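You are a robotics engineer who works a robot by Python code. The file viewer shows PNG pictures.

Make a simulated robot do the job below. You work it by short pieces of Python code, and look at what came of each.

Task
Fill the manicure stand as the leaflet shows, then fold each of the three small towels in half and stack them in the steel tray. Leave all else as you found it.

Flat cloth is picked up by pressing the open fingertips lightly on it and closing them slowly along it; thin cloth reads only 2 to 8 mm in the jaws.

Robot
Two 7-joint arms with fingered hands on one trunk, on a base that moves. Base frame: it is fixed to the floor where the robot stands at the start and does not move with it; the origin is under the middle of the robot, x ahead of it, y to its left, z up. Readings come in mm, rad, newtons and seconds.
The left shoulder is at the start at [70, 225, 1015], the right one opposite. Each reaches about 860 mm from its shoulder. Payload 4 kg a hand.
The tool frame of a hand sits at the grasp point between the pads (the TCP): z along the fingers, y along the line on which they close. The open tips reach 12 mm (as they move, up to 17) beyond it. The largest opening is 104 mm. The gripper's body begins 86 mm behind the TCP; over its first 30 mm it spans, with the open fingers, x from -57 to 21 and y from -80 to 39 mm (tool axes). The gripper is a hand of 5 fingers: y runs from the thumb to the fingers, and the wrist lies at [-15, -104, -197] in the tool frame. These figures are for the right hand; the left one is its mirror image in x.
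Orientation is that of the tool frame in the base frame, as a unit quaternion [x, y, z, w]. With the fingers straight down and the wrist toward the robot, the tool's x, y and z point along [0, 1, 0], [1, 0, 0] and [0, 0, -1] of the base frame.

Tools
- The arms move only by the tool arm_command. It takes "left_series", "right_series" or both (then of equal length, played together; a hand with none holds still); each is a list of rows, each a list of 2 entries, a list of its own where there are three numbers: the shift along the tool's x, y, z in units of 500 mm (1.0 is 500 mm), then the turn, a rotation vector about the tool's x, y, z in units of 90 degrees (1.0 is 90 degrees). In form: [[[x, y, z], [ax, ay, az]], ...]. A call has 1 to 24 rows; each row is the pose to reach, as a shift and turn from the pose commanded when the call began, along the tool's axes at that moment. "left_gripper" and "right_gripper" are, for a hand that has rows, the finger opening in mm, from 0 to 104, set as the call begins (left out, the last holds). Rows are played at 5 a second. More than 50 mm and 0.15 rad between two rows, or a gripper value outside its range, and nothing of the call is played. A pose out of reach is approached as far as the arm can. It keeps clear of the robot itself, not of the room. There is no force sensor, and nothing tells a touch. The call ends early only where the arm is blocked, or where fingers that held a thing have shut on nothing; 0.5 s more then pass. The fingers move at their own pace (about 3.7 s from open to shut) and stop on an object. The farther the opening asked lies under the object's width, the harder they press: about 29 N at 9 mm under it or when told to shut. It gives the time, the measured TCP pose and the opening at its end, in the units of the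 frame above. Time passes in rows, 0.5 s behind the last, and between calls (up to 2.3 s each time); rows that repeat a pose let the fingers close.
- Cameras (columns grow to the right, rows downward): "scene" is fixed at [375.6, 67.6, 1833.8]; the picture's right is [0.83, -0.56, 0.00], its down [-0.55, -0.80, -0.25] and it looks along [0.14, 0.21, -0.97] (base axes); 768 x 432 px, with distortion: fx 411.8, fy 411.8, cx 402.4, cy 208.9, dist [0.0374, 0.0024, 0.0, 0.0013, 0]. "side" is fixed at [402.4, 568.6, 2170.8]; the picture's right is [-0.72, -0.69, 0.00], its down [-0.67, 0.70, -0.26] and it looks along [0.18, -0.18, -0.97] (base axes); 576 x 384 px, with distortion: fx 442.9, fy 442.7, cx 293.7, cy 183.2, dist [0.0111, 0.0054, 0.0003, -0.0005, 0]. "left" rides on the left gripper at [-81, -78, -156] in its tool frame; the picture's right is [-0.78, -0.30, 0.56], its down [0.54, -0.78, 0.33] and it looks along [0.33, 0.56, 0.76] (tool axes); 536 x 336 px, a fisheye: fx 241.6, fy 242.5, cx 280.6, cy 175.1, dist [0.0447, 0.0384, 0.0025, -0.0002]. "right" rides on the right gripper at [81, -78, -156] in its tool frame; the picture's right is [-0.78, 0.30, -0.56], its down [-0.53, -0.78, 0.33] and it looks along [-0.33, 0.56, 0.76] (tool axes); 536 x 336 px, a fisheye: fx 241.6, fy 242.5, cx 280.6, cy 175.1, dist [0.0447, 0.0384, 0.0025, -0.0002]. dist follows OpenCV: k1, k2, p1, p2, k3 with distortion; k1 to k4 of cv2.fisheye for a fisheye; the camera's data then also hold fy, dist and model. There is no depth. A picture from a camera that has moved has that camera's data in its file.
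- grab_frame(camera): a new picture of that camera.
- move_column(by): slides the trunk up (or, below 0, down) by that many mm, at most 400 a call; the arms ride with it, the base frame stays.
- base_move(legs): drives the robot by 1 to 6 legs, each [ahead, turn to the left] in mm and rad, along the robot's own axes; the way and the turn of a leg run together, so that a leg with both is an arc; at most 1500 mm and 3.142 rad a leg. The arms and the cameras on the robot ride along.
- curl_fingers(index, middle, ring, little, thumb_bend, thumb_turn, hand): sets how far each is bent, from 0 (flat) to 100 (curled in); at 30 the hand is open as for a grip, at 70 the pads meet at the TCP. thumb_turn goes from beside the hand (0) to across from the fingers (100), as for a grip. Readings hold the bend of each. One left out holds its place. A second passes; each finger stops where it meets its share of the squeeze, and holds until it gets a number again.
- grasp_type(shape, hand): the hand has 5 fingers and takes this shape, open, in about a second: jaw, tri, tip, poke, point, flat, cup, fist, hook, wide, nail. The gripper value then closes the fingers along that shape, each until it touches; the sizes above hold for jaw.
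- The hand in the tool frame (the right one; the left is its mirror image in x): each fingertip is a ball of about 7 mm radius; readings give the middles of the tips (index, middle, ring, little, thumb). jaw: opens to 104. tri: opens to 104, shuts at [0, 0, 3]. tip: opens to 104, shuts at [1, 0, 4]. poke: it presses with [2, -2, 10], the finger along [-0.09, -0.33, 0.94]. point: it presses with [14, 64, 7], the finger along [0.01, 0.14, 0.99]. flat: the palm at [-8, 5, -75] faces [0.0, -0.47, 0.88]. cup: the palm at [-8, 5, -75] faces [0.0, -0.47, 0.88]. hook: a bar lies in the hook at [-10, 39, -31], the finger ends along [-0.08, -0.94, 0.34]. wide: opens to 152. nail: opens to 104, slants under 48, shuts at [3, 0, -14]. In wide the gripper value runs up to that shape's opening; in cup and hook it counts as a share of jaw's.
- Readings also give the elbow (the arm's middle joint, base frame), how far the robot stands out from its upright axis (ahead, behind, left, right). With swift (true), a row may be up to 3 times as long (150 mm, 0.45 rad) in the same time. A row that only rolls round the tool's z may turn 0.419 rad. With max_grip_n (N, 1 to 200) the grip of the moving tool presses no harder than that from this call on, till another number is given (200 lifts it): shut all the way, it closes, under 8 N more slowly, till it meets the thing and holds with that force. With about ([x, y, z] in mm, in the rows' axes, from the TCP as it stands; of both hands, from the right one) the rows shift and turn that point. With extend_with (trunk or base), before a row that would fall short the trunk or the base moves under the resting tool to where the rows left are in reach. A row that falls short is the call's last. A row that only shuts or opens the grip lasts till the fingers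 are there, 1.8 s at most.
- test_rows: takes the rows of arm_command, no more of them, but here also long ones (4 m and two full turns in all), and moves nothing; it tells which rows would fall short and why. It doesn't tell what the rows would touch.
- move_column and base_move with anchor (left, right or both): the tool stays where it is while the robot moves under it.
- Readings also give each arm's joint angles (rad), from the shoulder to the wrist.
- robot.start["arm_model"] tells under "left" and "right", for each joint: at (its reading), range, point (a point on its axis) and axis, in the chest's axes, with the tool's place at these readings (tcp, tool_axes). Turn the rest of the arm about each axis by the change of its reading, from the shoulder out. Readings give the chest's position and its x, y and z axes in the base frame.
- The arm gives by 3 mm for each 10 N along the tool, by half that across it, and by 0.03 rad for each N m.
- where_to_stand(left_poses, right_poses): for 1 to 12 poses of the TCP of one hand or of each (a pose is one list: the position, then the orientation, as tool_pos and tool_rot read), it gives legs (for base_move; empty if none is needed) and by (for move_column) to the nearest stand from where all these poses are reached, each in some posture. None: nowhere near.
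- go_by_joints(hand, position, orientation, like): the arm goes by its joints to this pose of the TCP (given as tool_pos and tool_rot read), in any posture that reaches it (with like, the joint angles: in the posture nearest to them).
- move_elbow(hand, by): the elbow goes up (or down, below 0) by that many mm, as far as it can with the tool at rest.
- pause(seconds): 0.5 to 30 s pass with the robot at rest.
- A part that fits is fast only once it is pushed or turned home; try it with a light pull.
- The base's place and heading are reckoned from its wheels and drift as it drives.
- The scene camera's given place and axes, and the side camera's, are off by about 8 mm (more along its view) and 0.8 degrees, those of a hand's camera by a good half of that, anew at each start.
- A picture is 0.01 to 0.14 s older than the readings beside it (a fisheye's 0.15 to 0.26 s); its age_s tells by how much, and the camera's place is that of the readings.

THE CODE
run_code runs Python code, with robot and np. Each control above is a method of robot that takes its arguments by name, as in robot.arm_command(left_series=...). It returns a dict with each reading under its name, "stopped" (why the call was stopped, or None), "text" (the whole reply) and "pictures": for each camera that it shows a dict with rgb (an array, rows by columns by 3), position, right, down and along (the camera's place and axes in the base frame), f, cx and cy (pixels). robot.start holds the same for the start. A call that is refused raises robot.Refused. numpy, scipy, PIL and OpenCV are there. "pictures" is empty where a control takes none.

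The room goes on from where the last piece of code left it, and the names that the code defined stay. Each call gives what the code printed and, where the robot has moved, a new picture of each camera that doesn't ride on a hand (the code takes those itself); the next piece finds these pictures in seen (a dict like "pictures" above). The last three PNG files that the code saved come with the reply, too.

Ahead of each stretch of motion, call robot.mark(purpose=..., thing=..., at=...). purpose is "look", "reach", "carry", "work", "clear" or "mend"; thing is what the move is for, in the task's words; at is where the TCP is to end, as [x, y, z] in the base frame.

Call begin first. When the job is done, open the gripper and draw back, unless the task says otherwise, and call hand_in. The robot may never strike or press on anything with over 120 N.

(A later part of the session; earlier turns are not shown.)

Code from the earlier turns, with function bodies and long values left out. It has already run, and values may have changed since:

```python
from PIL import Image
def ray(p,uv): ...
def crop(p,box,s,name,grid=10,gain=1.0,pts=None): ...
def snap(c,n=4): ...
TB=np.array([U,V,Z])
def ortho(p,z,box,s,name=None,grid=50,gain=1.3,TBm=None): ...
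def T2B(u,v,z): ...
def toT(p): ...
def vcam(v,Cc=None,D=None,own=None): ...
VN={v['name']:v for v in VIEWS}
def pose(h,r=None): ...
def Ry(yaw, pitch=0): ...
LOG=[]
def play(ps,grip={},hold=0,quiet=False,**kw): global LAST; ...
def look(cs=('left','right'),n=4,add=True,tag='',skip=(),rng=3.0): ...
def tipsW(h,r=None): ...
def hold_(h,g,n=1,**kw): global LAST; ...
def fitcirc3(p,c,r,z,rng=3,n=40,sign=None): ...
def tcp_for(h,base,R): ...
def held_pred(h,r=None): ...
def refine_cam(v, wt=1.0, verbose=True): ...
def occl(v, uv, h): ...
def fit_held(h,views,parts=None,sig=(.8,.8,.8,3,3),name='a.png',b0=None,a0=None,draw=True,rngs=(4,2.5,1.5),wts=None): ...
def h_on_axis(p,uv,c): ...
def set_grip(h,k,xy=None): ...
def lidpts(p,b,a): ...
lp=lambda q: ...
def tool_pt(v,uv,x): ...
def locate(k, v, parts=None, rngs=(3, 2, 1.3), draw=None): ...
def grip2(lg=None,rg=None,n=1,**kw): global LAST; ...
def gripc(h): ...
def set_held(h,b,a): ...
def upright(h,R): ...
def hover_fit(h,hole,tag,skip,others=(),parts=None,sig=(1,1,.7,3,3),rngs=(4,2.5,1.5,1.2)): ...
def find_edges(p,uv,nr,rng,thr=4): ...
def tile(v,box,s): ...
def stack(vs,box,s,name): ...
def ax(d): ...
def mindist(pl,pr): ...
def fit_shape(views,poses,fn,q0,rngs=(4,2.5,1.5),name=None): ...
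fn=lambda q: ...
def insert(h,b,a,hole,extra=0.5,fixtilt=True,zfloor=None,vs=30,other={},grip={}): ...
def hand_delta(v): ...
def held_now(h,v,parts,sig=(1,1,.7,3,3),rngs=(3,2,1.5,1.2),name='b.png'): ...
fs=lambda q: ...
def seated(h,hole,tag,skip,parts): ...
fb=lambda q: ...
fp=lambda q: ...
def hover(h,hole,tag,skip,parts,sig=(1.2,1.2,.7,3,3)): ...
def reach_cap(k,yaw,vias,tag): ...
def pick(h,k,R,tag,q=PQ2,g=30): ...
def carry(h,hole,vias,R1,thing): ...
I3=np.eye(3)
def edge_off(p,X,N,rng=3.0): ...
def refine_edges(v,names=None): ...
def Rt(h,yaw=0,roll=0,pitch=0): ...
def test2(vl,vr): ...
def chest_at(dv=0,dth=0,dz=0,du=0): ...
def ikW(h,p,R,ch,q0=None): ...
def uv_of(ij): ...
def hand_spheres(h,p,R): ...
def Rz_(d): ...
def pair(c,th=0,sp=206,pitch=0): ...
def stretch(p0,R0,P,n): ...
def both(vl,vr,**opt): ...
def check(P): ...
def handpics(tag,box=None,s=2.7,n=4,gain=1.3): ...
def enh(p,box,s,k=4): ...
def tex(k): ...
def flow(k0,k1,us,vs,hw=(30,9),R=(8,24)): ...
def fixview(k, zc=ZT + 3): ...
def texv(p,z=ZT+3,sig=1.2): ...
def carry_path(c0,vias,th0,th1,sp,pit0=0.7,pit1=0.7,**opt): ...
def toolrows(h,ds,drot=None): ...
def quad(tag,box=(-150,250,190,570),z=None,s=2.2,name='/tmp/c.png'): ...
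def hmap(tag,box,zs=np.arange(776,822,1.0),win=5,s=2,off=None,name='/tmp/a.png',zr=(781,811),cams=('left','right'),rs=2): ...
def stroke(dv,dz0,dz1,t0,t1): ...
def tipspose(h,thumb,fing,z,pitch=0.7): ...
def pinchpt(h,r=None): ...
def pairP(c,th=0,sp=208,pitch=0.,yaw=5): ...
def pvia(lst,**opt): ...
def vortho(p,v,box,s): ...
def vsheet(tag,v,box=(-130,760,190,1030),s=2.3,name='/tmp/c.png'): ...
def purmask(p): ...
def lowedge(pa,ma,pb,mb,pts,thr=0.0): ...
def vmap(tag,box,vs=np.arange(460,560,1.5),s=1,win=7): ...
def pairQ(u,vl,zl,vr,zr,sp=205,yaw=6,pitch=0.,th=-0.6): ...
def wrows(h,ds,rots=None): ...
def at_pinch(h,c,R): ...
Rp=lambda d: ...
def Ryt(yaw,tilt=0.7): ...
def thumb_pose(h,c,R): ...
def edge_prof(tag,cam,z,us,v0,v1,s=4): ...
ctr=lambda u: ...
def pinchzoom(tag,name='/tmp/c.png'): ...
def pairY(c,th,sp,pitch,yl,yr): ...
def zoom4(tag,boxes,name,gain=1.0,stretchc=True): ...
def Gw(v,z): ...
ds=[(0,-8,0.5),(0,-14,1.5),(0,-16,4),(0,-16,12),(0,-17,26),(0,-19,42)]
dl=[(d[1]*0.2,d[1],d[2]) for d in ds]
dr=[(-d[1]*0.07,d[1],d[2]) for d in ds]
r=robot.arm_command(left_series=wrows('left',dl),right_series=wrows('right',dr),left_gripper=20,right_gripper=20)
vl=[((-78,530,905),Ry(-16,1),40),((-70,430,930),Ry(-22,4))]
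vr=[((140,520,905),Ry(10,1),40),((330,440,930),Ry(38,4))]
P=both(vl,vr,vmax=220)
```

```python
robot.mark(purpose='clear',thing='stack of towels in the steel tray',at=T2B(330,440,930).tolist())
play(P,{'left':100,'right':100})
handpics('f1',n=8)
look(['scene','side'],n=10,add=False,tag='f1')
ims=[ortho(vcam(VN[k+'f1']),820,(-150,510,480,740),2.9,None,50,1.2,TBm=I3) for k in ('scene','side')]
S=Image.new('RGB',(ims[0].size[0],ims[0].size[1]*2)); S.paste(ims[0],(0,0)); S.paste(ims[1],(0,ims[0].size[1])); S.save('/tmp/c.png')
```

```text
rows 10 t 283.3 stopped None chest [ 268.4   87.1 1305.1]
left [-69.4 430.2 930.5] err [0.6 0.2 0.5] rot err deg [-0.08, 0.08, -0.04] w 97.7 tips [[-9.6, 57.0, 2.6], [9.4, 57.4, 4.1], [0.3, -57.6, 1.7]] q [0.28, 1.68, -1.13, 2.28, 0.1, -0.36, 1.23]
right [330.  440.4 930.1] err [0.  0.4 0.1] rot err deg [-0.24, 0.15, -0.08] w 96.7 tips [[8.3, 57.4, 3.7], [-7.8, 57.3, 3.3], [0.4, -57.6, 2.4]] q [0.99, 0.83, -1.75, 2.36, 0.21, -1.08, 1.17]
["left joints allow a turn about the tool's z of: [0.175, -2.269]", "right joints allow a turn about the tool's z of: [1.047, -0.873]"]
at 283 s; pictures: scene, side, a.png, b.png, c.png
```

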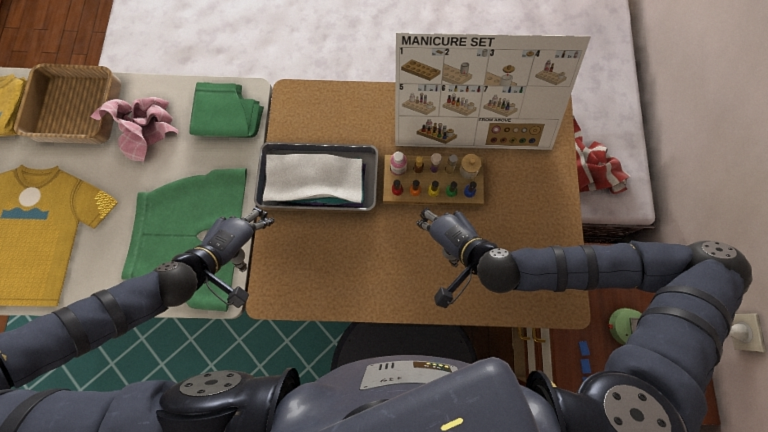

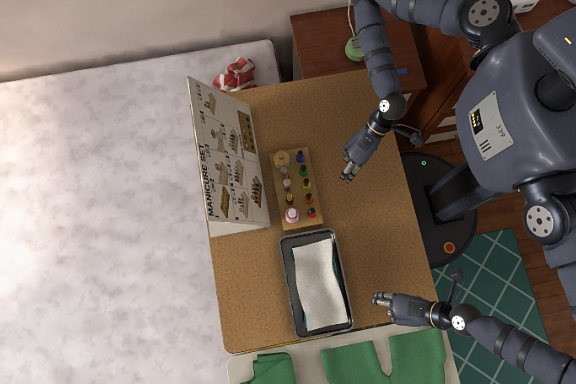

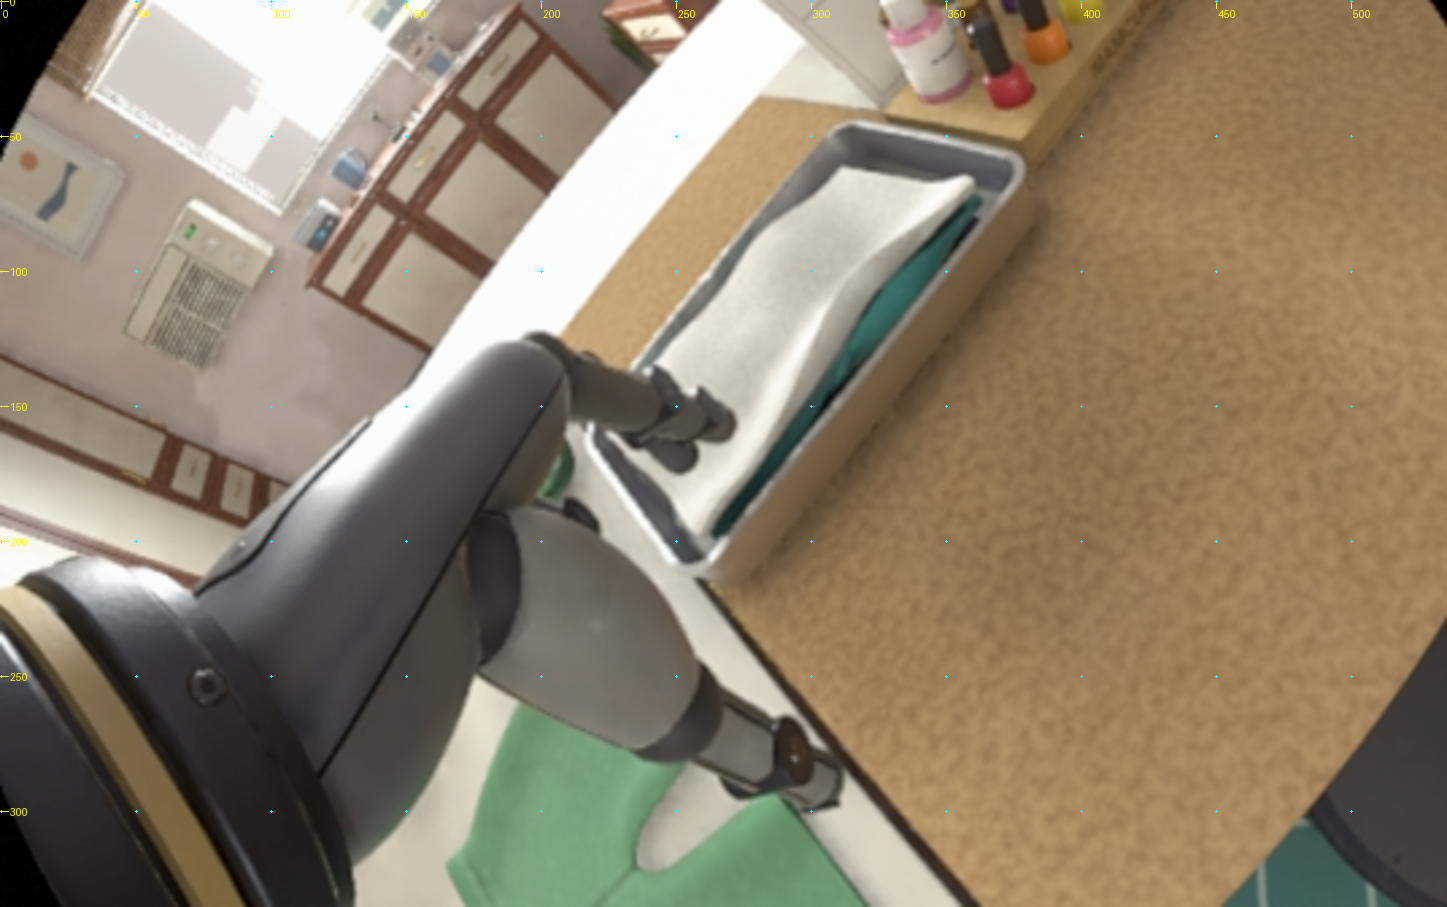

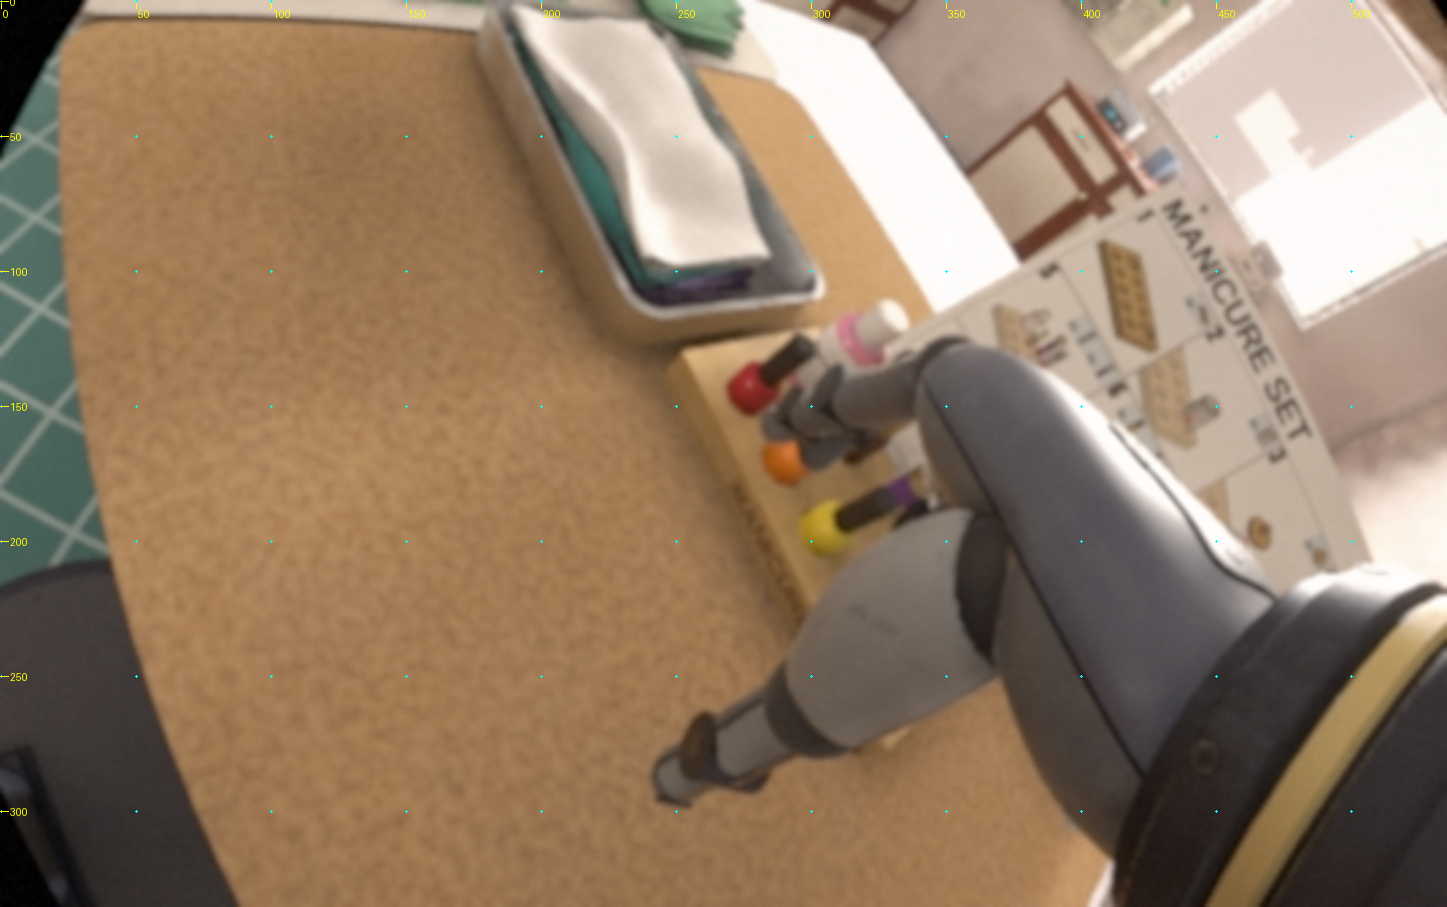

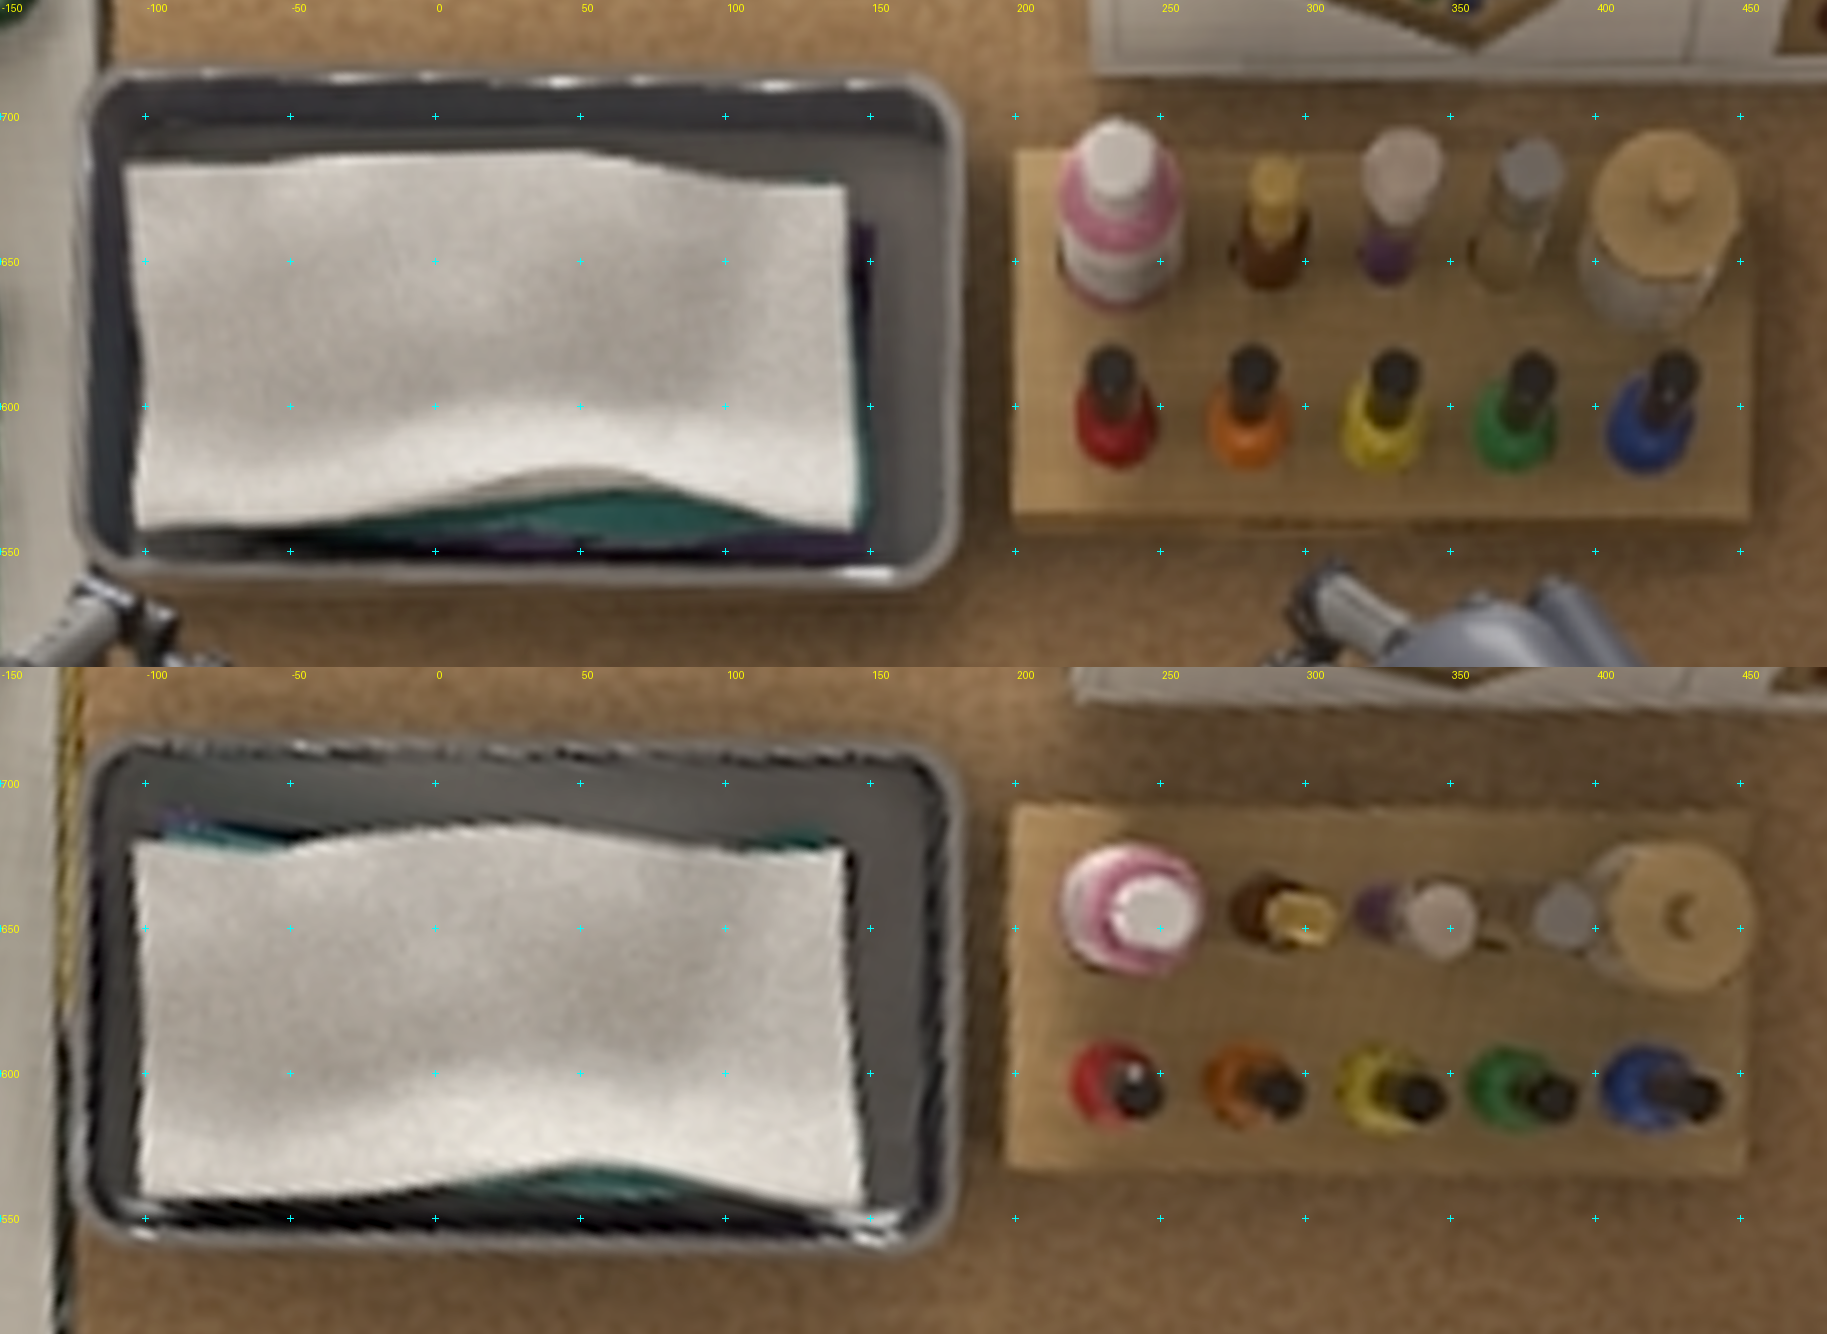

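```python
handpics('f1',n=16)
crop(vcam(VN['rightf1']),(215,65,315,130),14,'/tmp/a.png',grid=50,gain=1.7)
S=Image.new('RGB',(1536,432+384*4//3+0))
s0=robot.start['pictures']
S.paste(Image.fromarray(s0['scene']['rgb']),(0,0)); S.paste(Image.fromarray(snap('scene',6)['rgb']),(768,0))
S.paste(Image.fromarray(s0['side']['rgb']).resize((768,512)),(0,432)); S.paste(Image.fromarray(snap('side',6)['rgb']).resize((768,512)),(768,432))
S.save('/tmp/b.png')
crop(vcam(VN['leftw2']),(130,0,260,100),10,'/tmp/c.png',grid=50,gain=1.2)
```

```text
at 283 s; pictures: a.png, b.png, c.png
```

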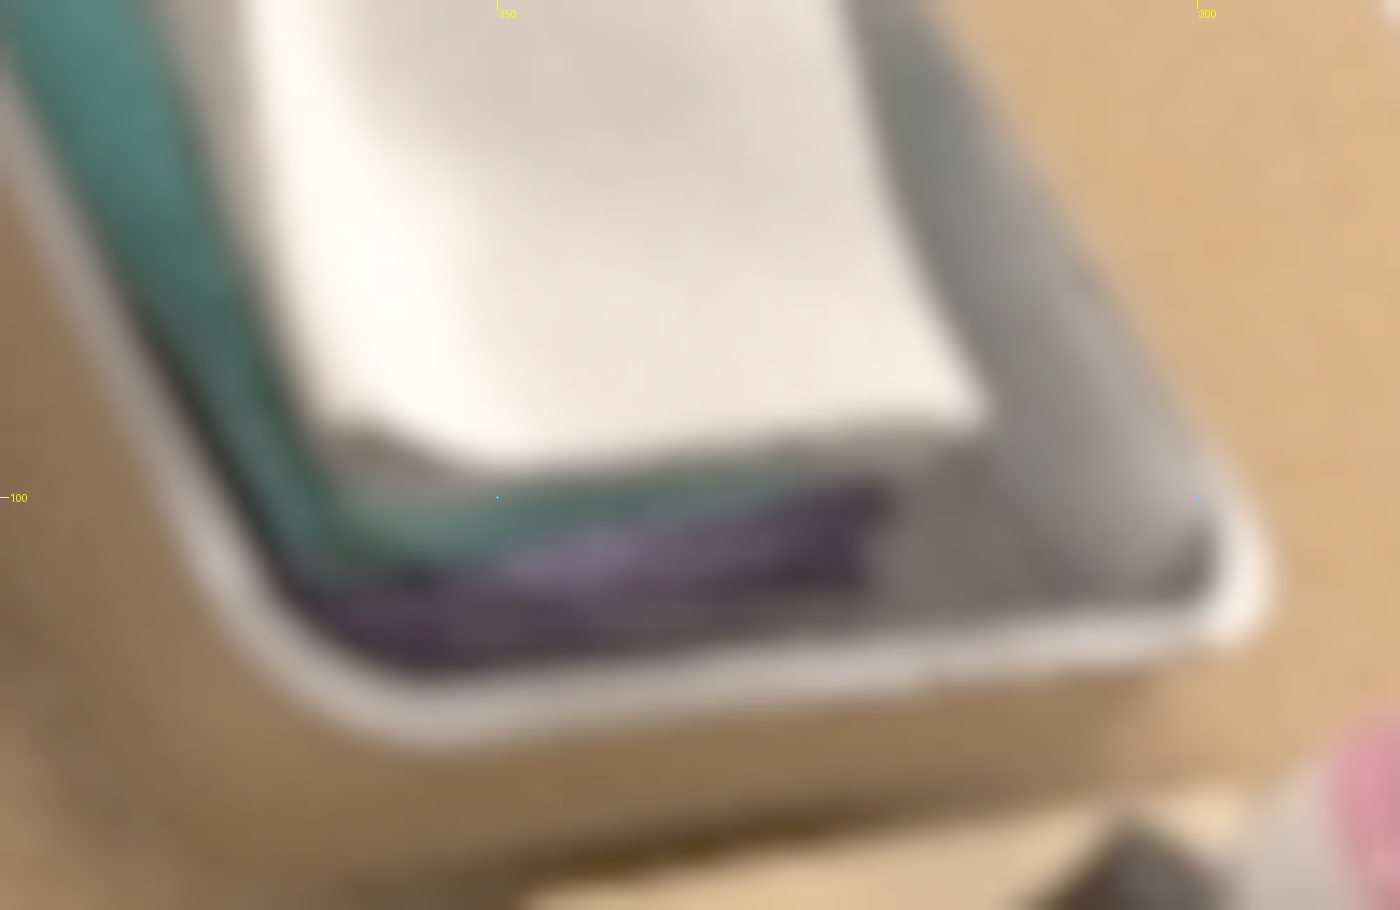

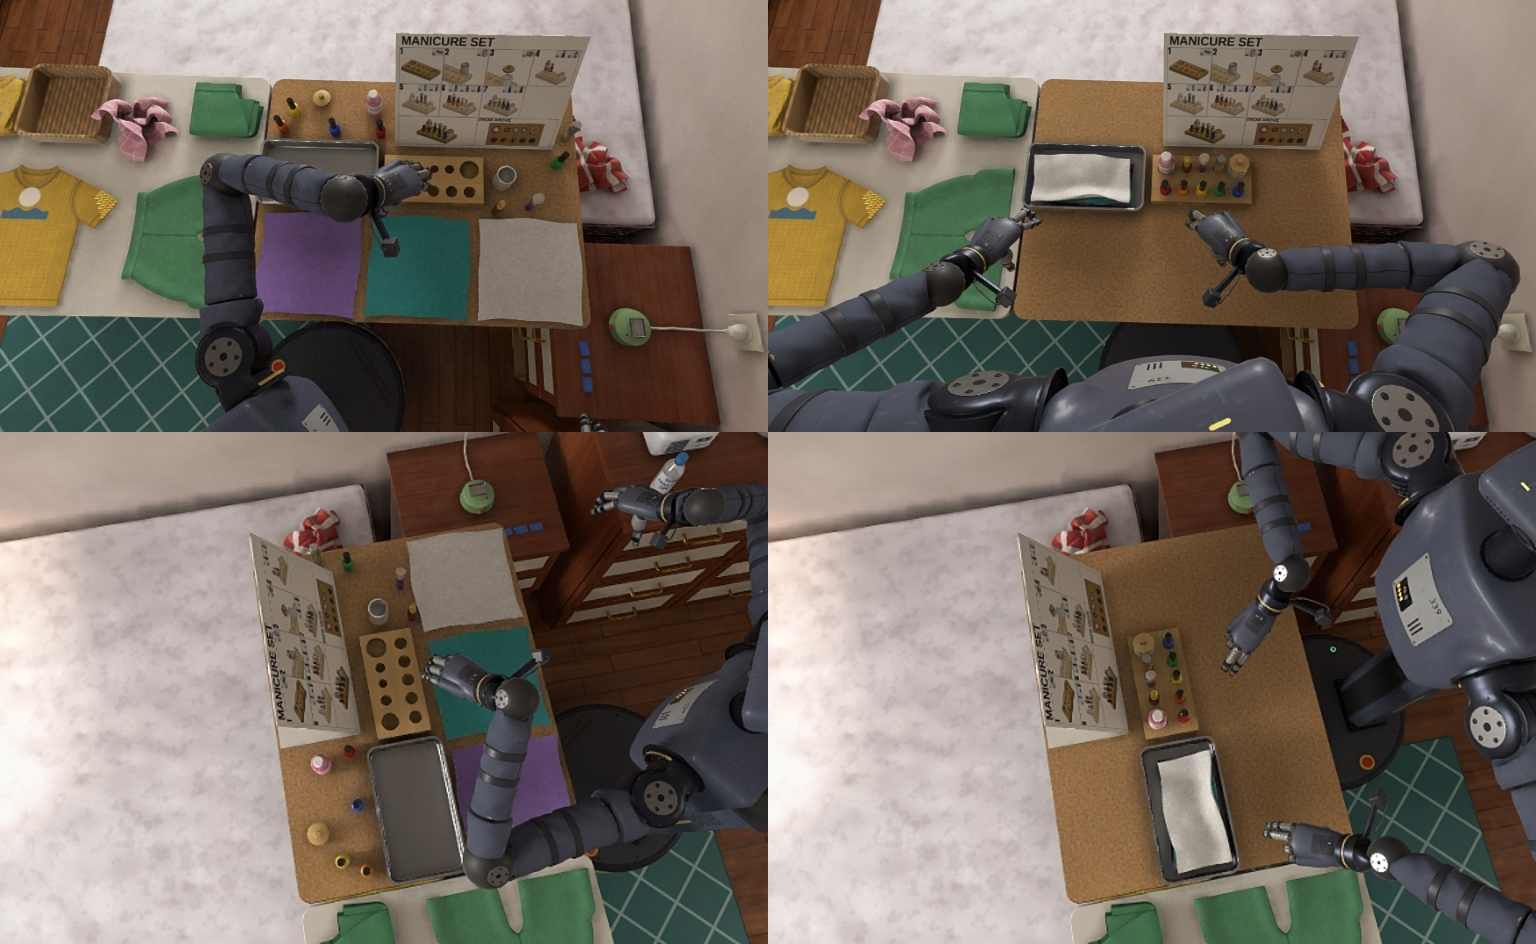

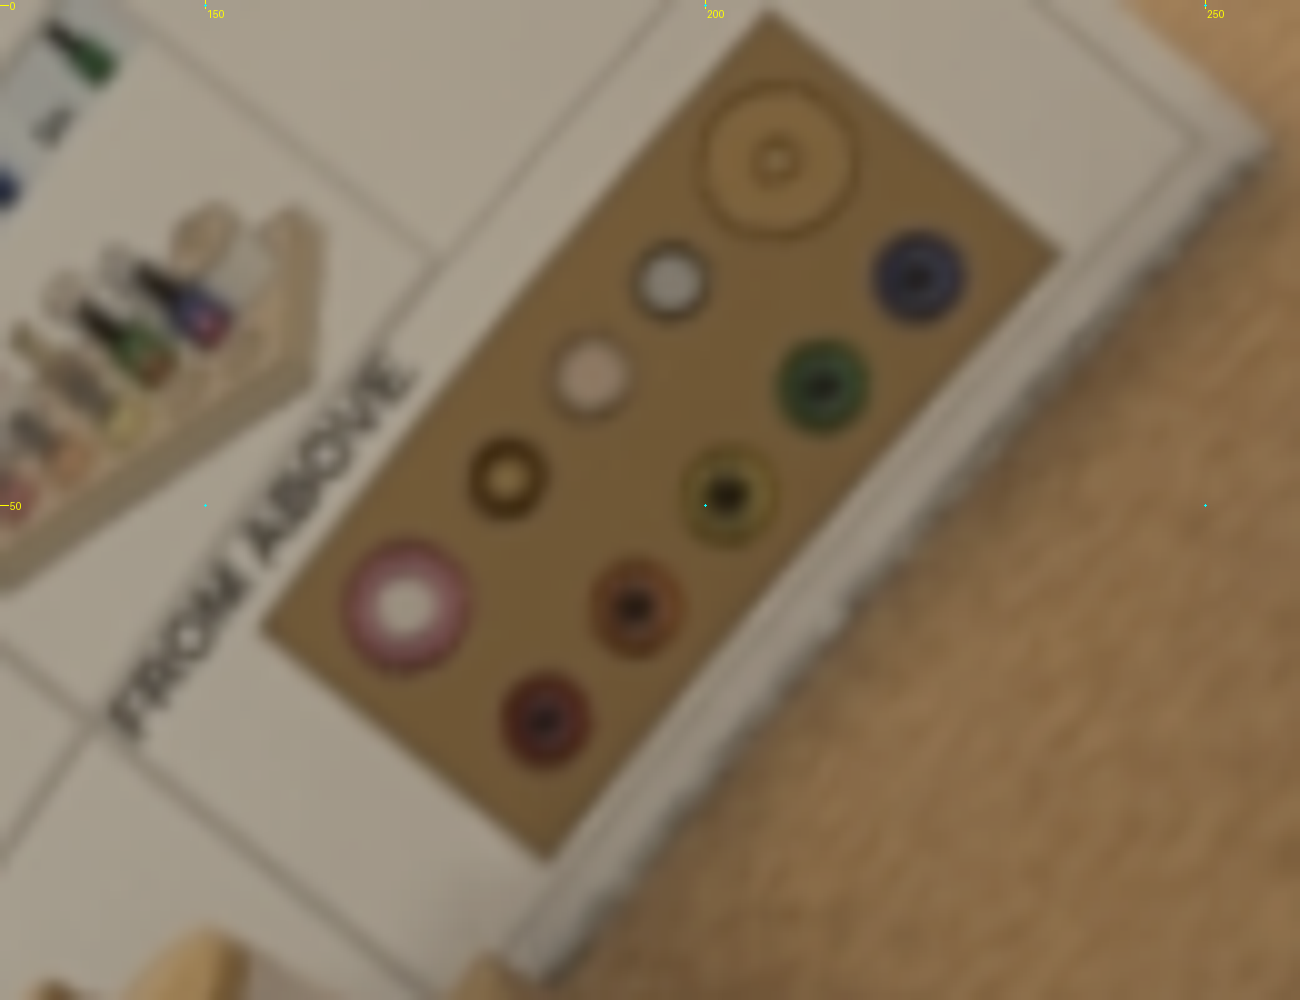

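```python
ps=toT(s0['side'])
crop(ps,(420,0,576,110),8,'/tmp/a.png',grid=20,gain=1.2)
def at_z(p,uv,z):
    d=ray(p,np.array(uv,float)); d=np.array(d[1] if isinstance(d,tuple) else d).ravel(); return p['position']+d*(z-p['position'][2])/d[2]
for z in (700,800,900): print('base',z,at_z(ps,(496,45),z),'cap',at_z(ps,(511,20),z+210))
E=np.array([TB@np.array(r['right_elbow'],float) for _,r in LOG if 'right_elbow' in r]); T=[r['time'] for _,r in LOG if 'right_elbow' in r]
for t,e in zip(T,E):
    if e[0]>720: print(t,e)
```

```text
base 700 [ 768.4 -215.1  700. ] cap [ 737.3 -159.4  910. ]
base 800 [ 716.  -153.1  800. ] cap [ 678.6  -91.5 1010. ]
base 900 [663.6 -91.1 900. ] cap [ 619.9  -23.6 1110. ]
14.1 [ 755.7  321.6 1040. ]
15.3 [ 754.7  311.  1022. ]
17.1 [ 772.9  304.4 1062. ]
18.2 [ 769.4  300.7 1044. ]
27.9 [ 807.   234.2 1106. ]
33.9 [ 807.   234.2 1106. ]
35.5 [ 807.   234.2 1106. ]
36.5 [ 807.   234.2 1106. ]
41.2 [ 778.8  287.6 1056. ]
42.8 [ 778.1  279.9 1042. ]
54.7 [ 743.2  349.5 1055. ]
56.3 [ 743.2  349.5 1055. ]
60.6 [ 741.4  343.4 1038. ]
71.9 [ 808.9  228.1 1101. ]
73.5 [ 806.1  228.6 1087. ]
85.6 [ 781.7  288.6 1064. ]
87.1 [ 781.7  288.6 1064. ]
92.2 [ 781.7  288.6 1063. ]
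93.5 [ 781.7  288.6 1063. ]
99.1 [ 781.7  288.6 1063. ]
100.8 [ 781.7  288.6 1064. ]
105.5 [ 781.7  288.6 1063. ]
107.1 [ 781.7  288.6 1063. ]
112.0 [ 781.7  288.6 1063. ]
113.5 [ 781.7  288.6 1063. ]
118.1 [ 781.7  288.6 1063. ]
119.3 [ 779.9  286.1 1052. ]
125.5 [ 779.9  286.  1053. ]
127.1 [ 779.9  286.  1053. ]
256.9 [ 818.9  184.9 1269. ]
257.9 [ 815.7  196.2 1254. ]
264.7 [ 816.3  195.3 1255. ]
283.3 [ 720.2  357.7 1172. ]
at 283 s; pictures: a.png
```

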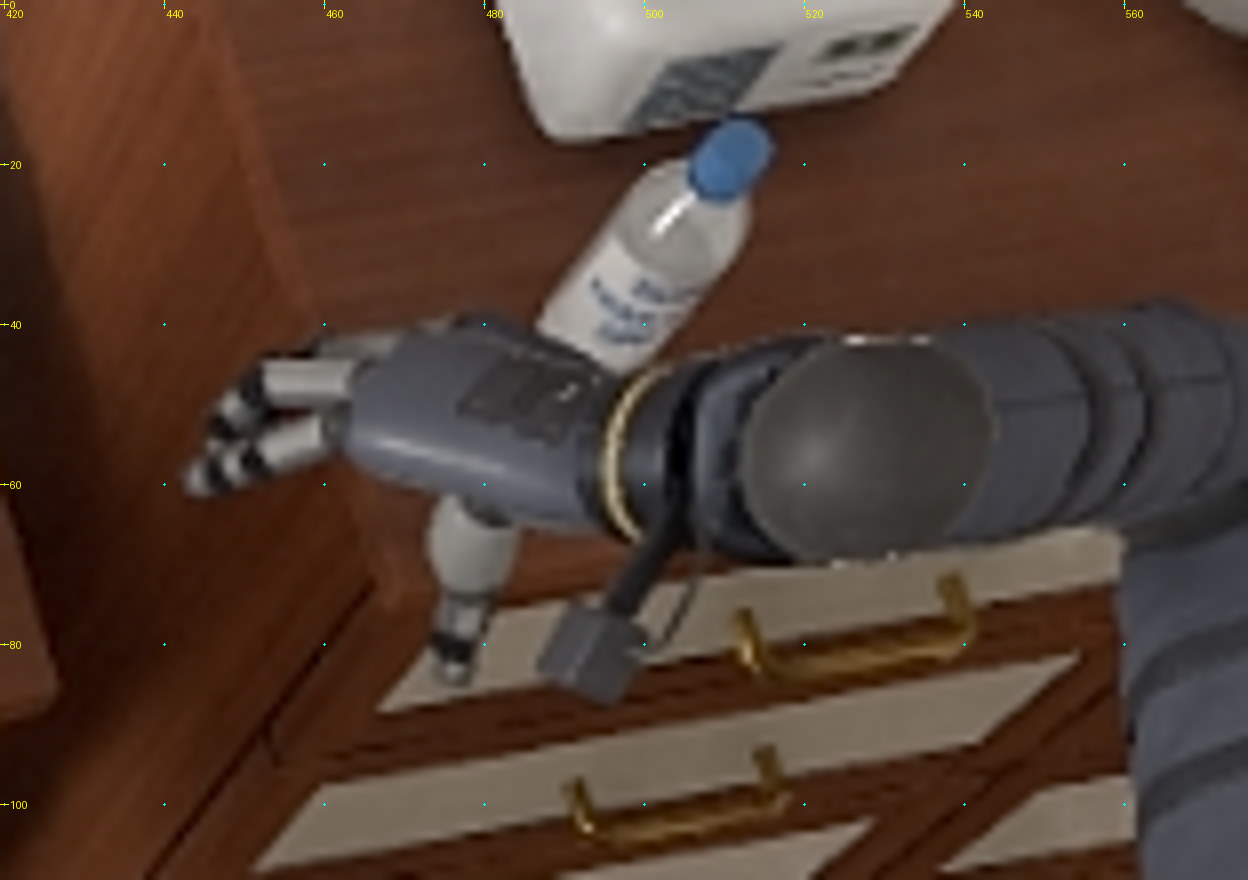

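Request:
hand_in()

```text
Handed in.
```

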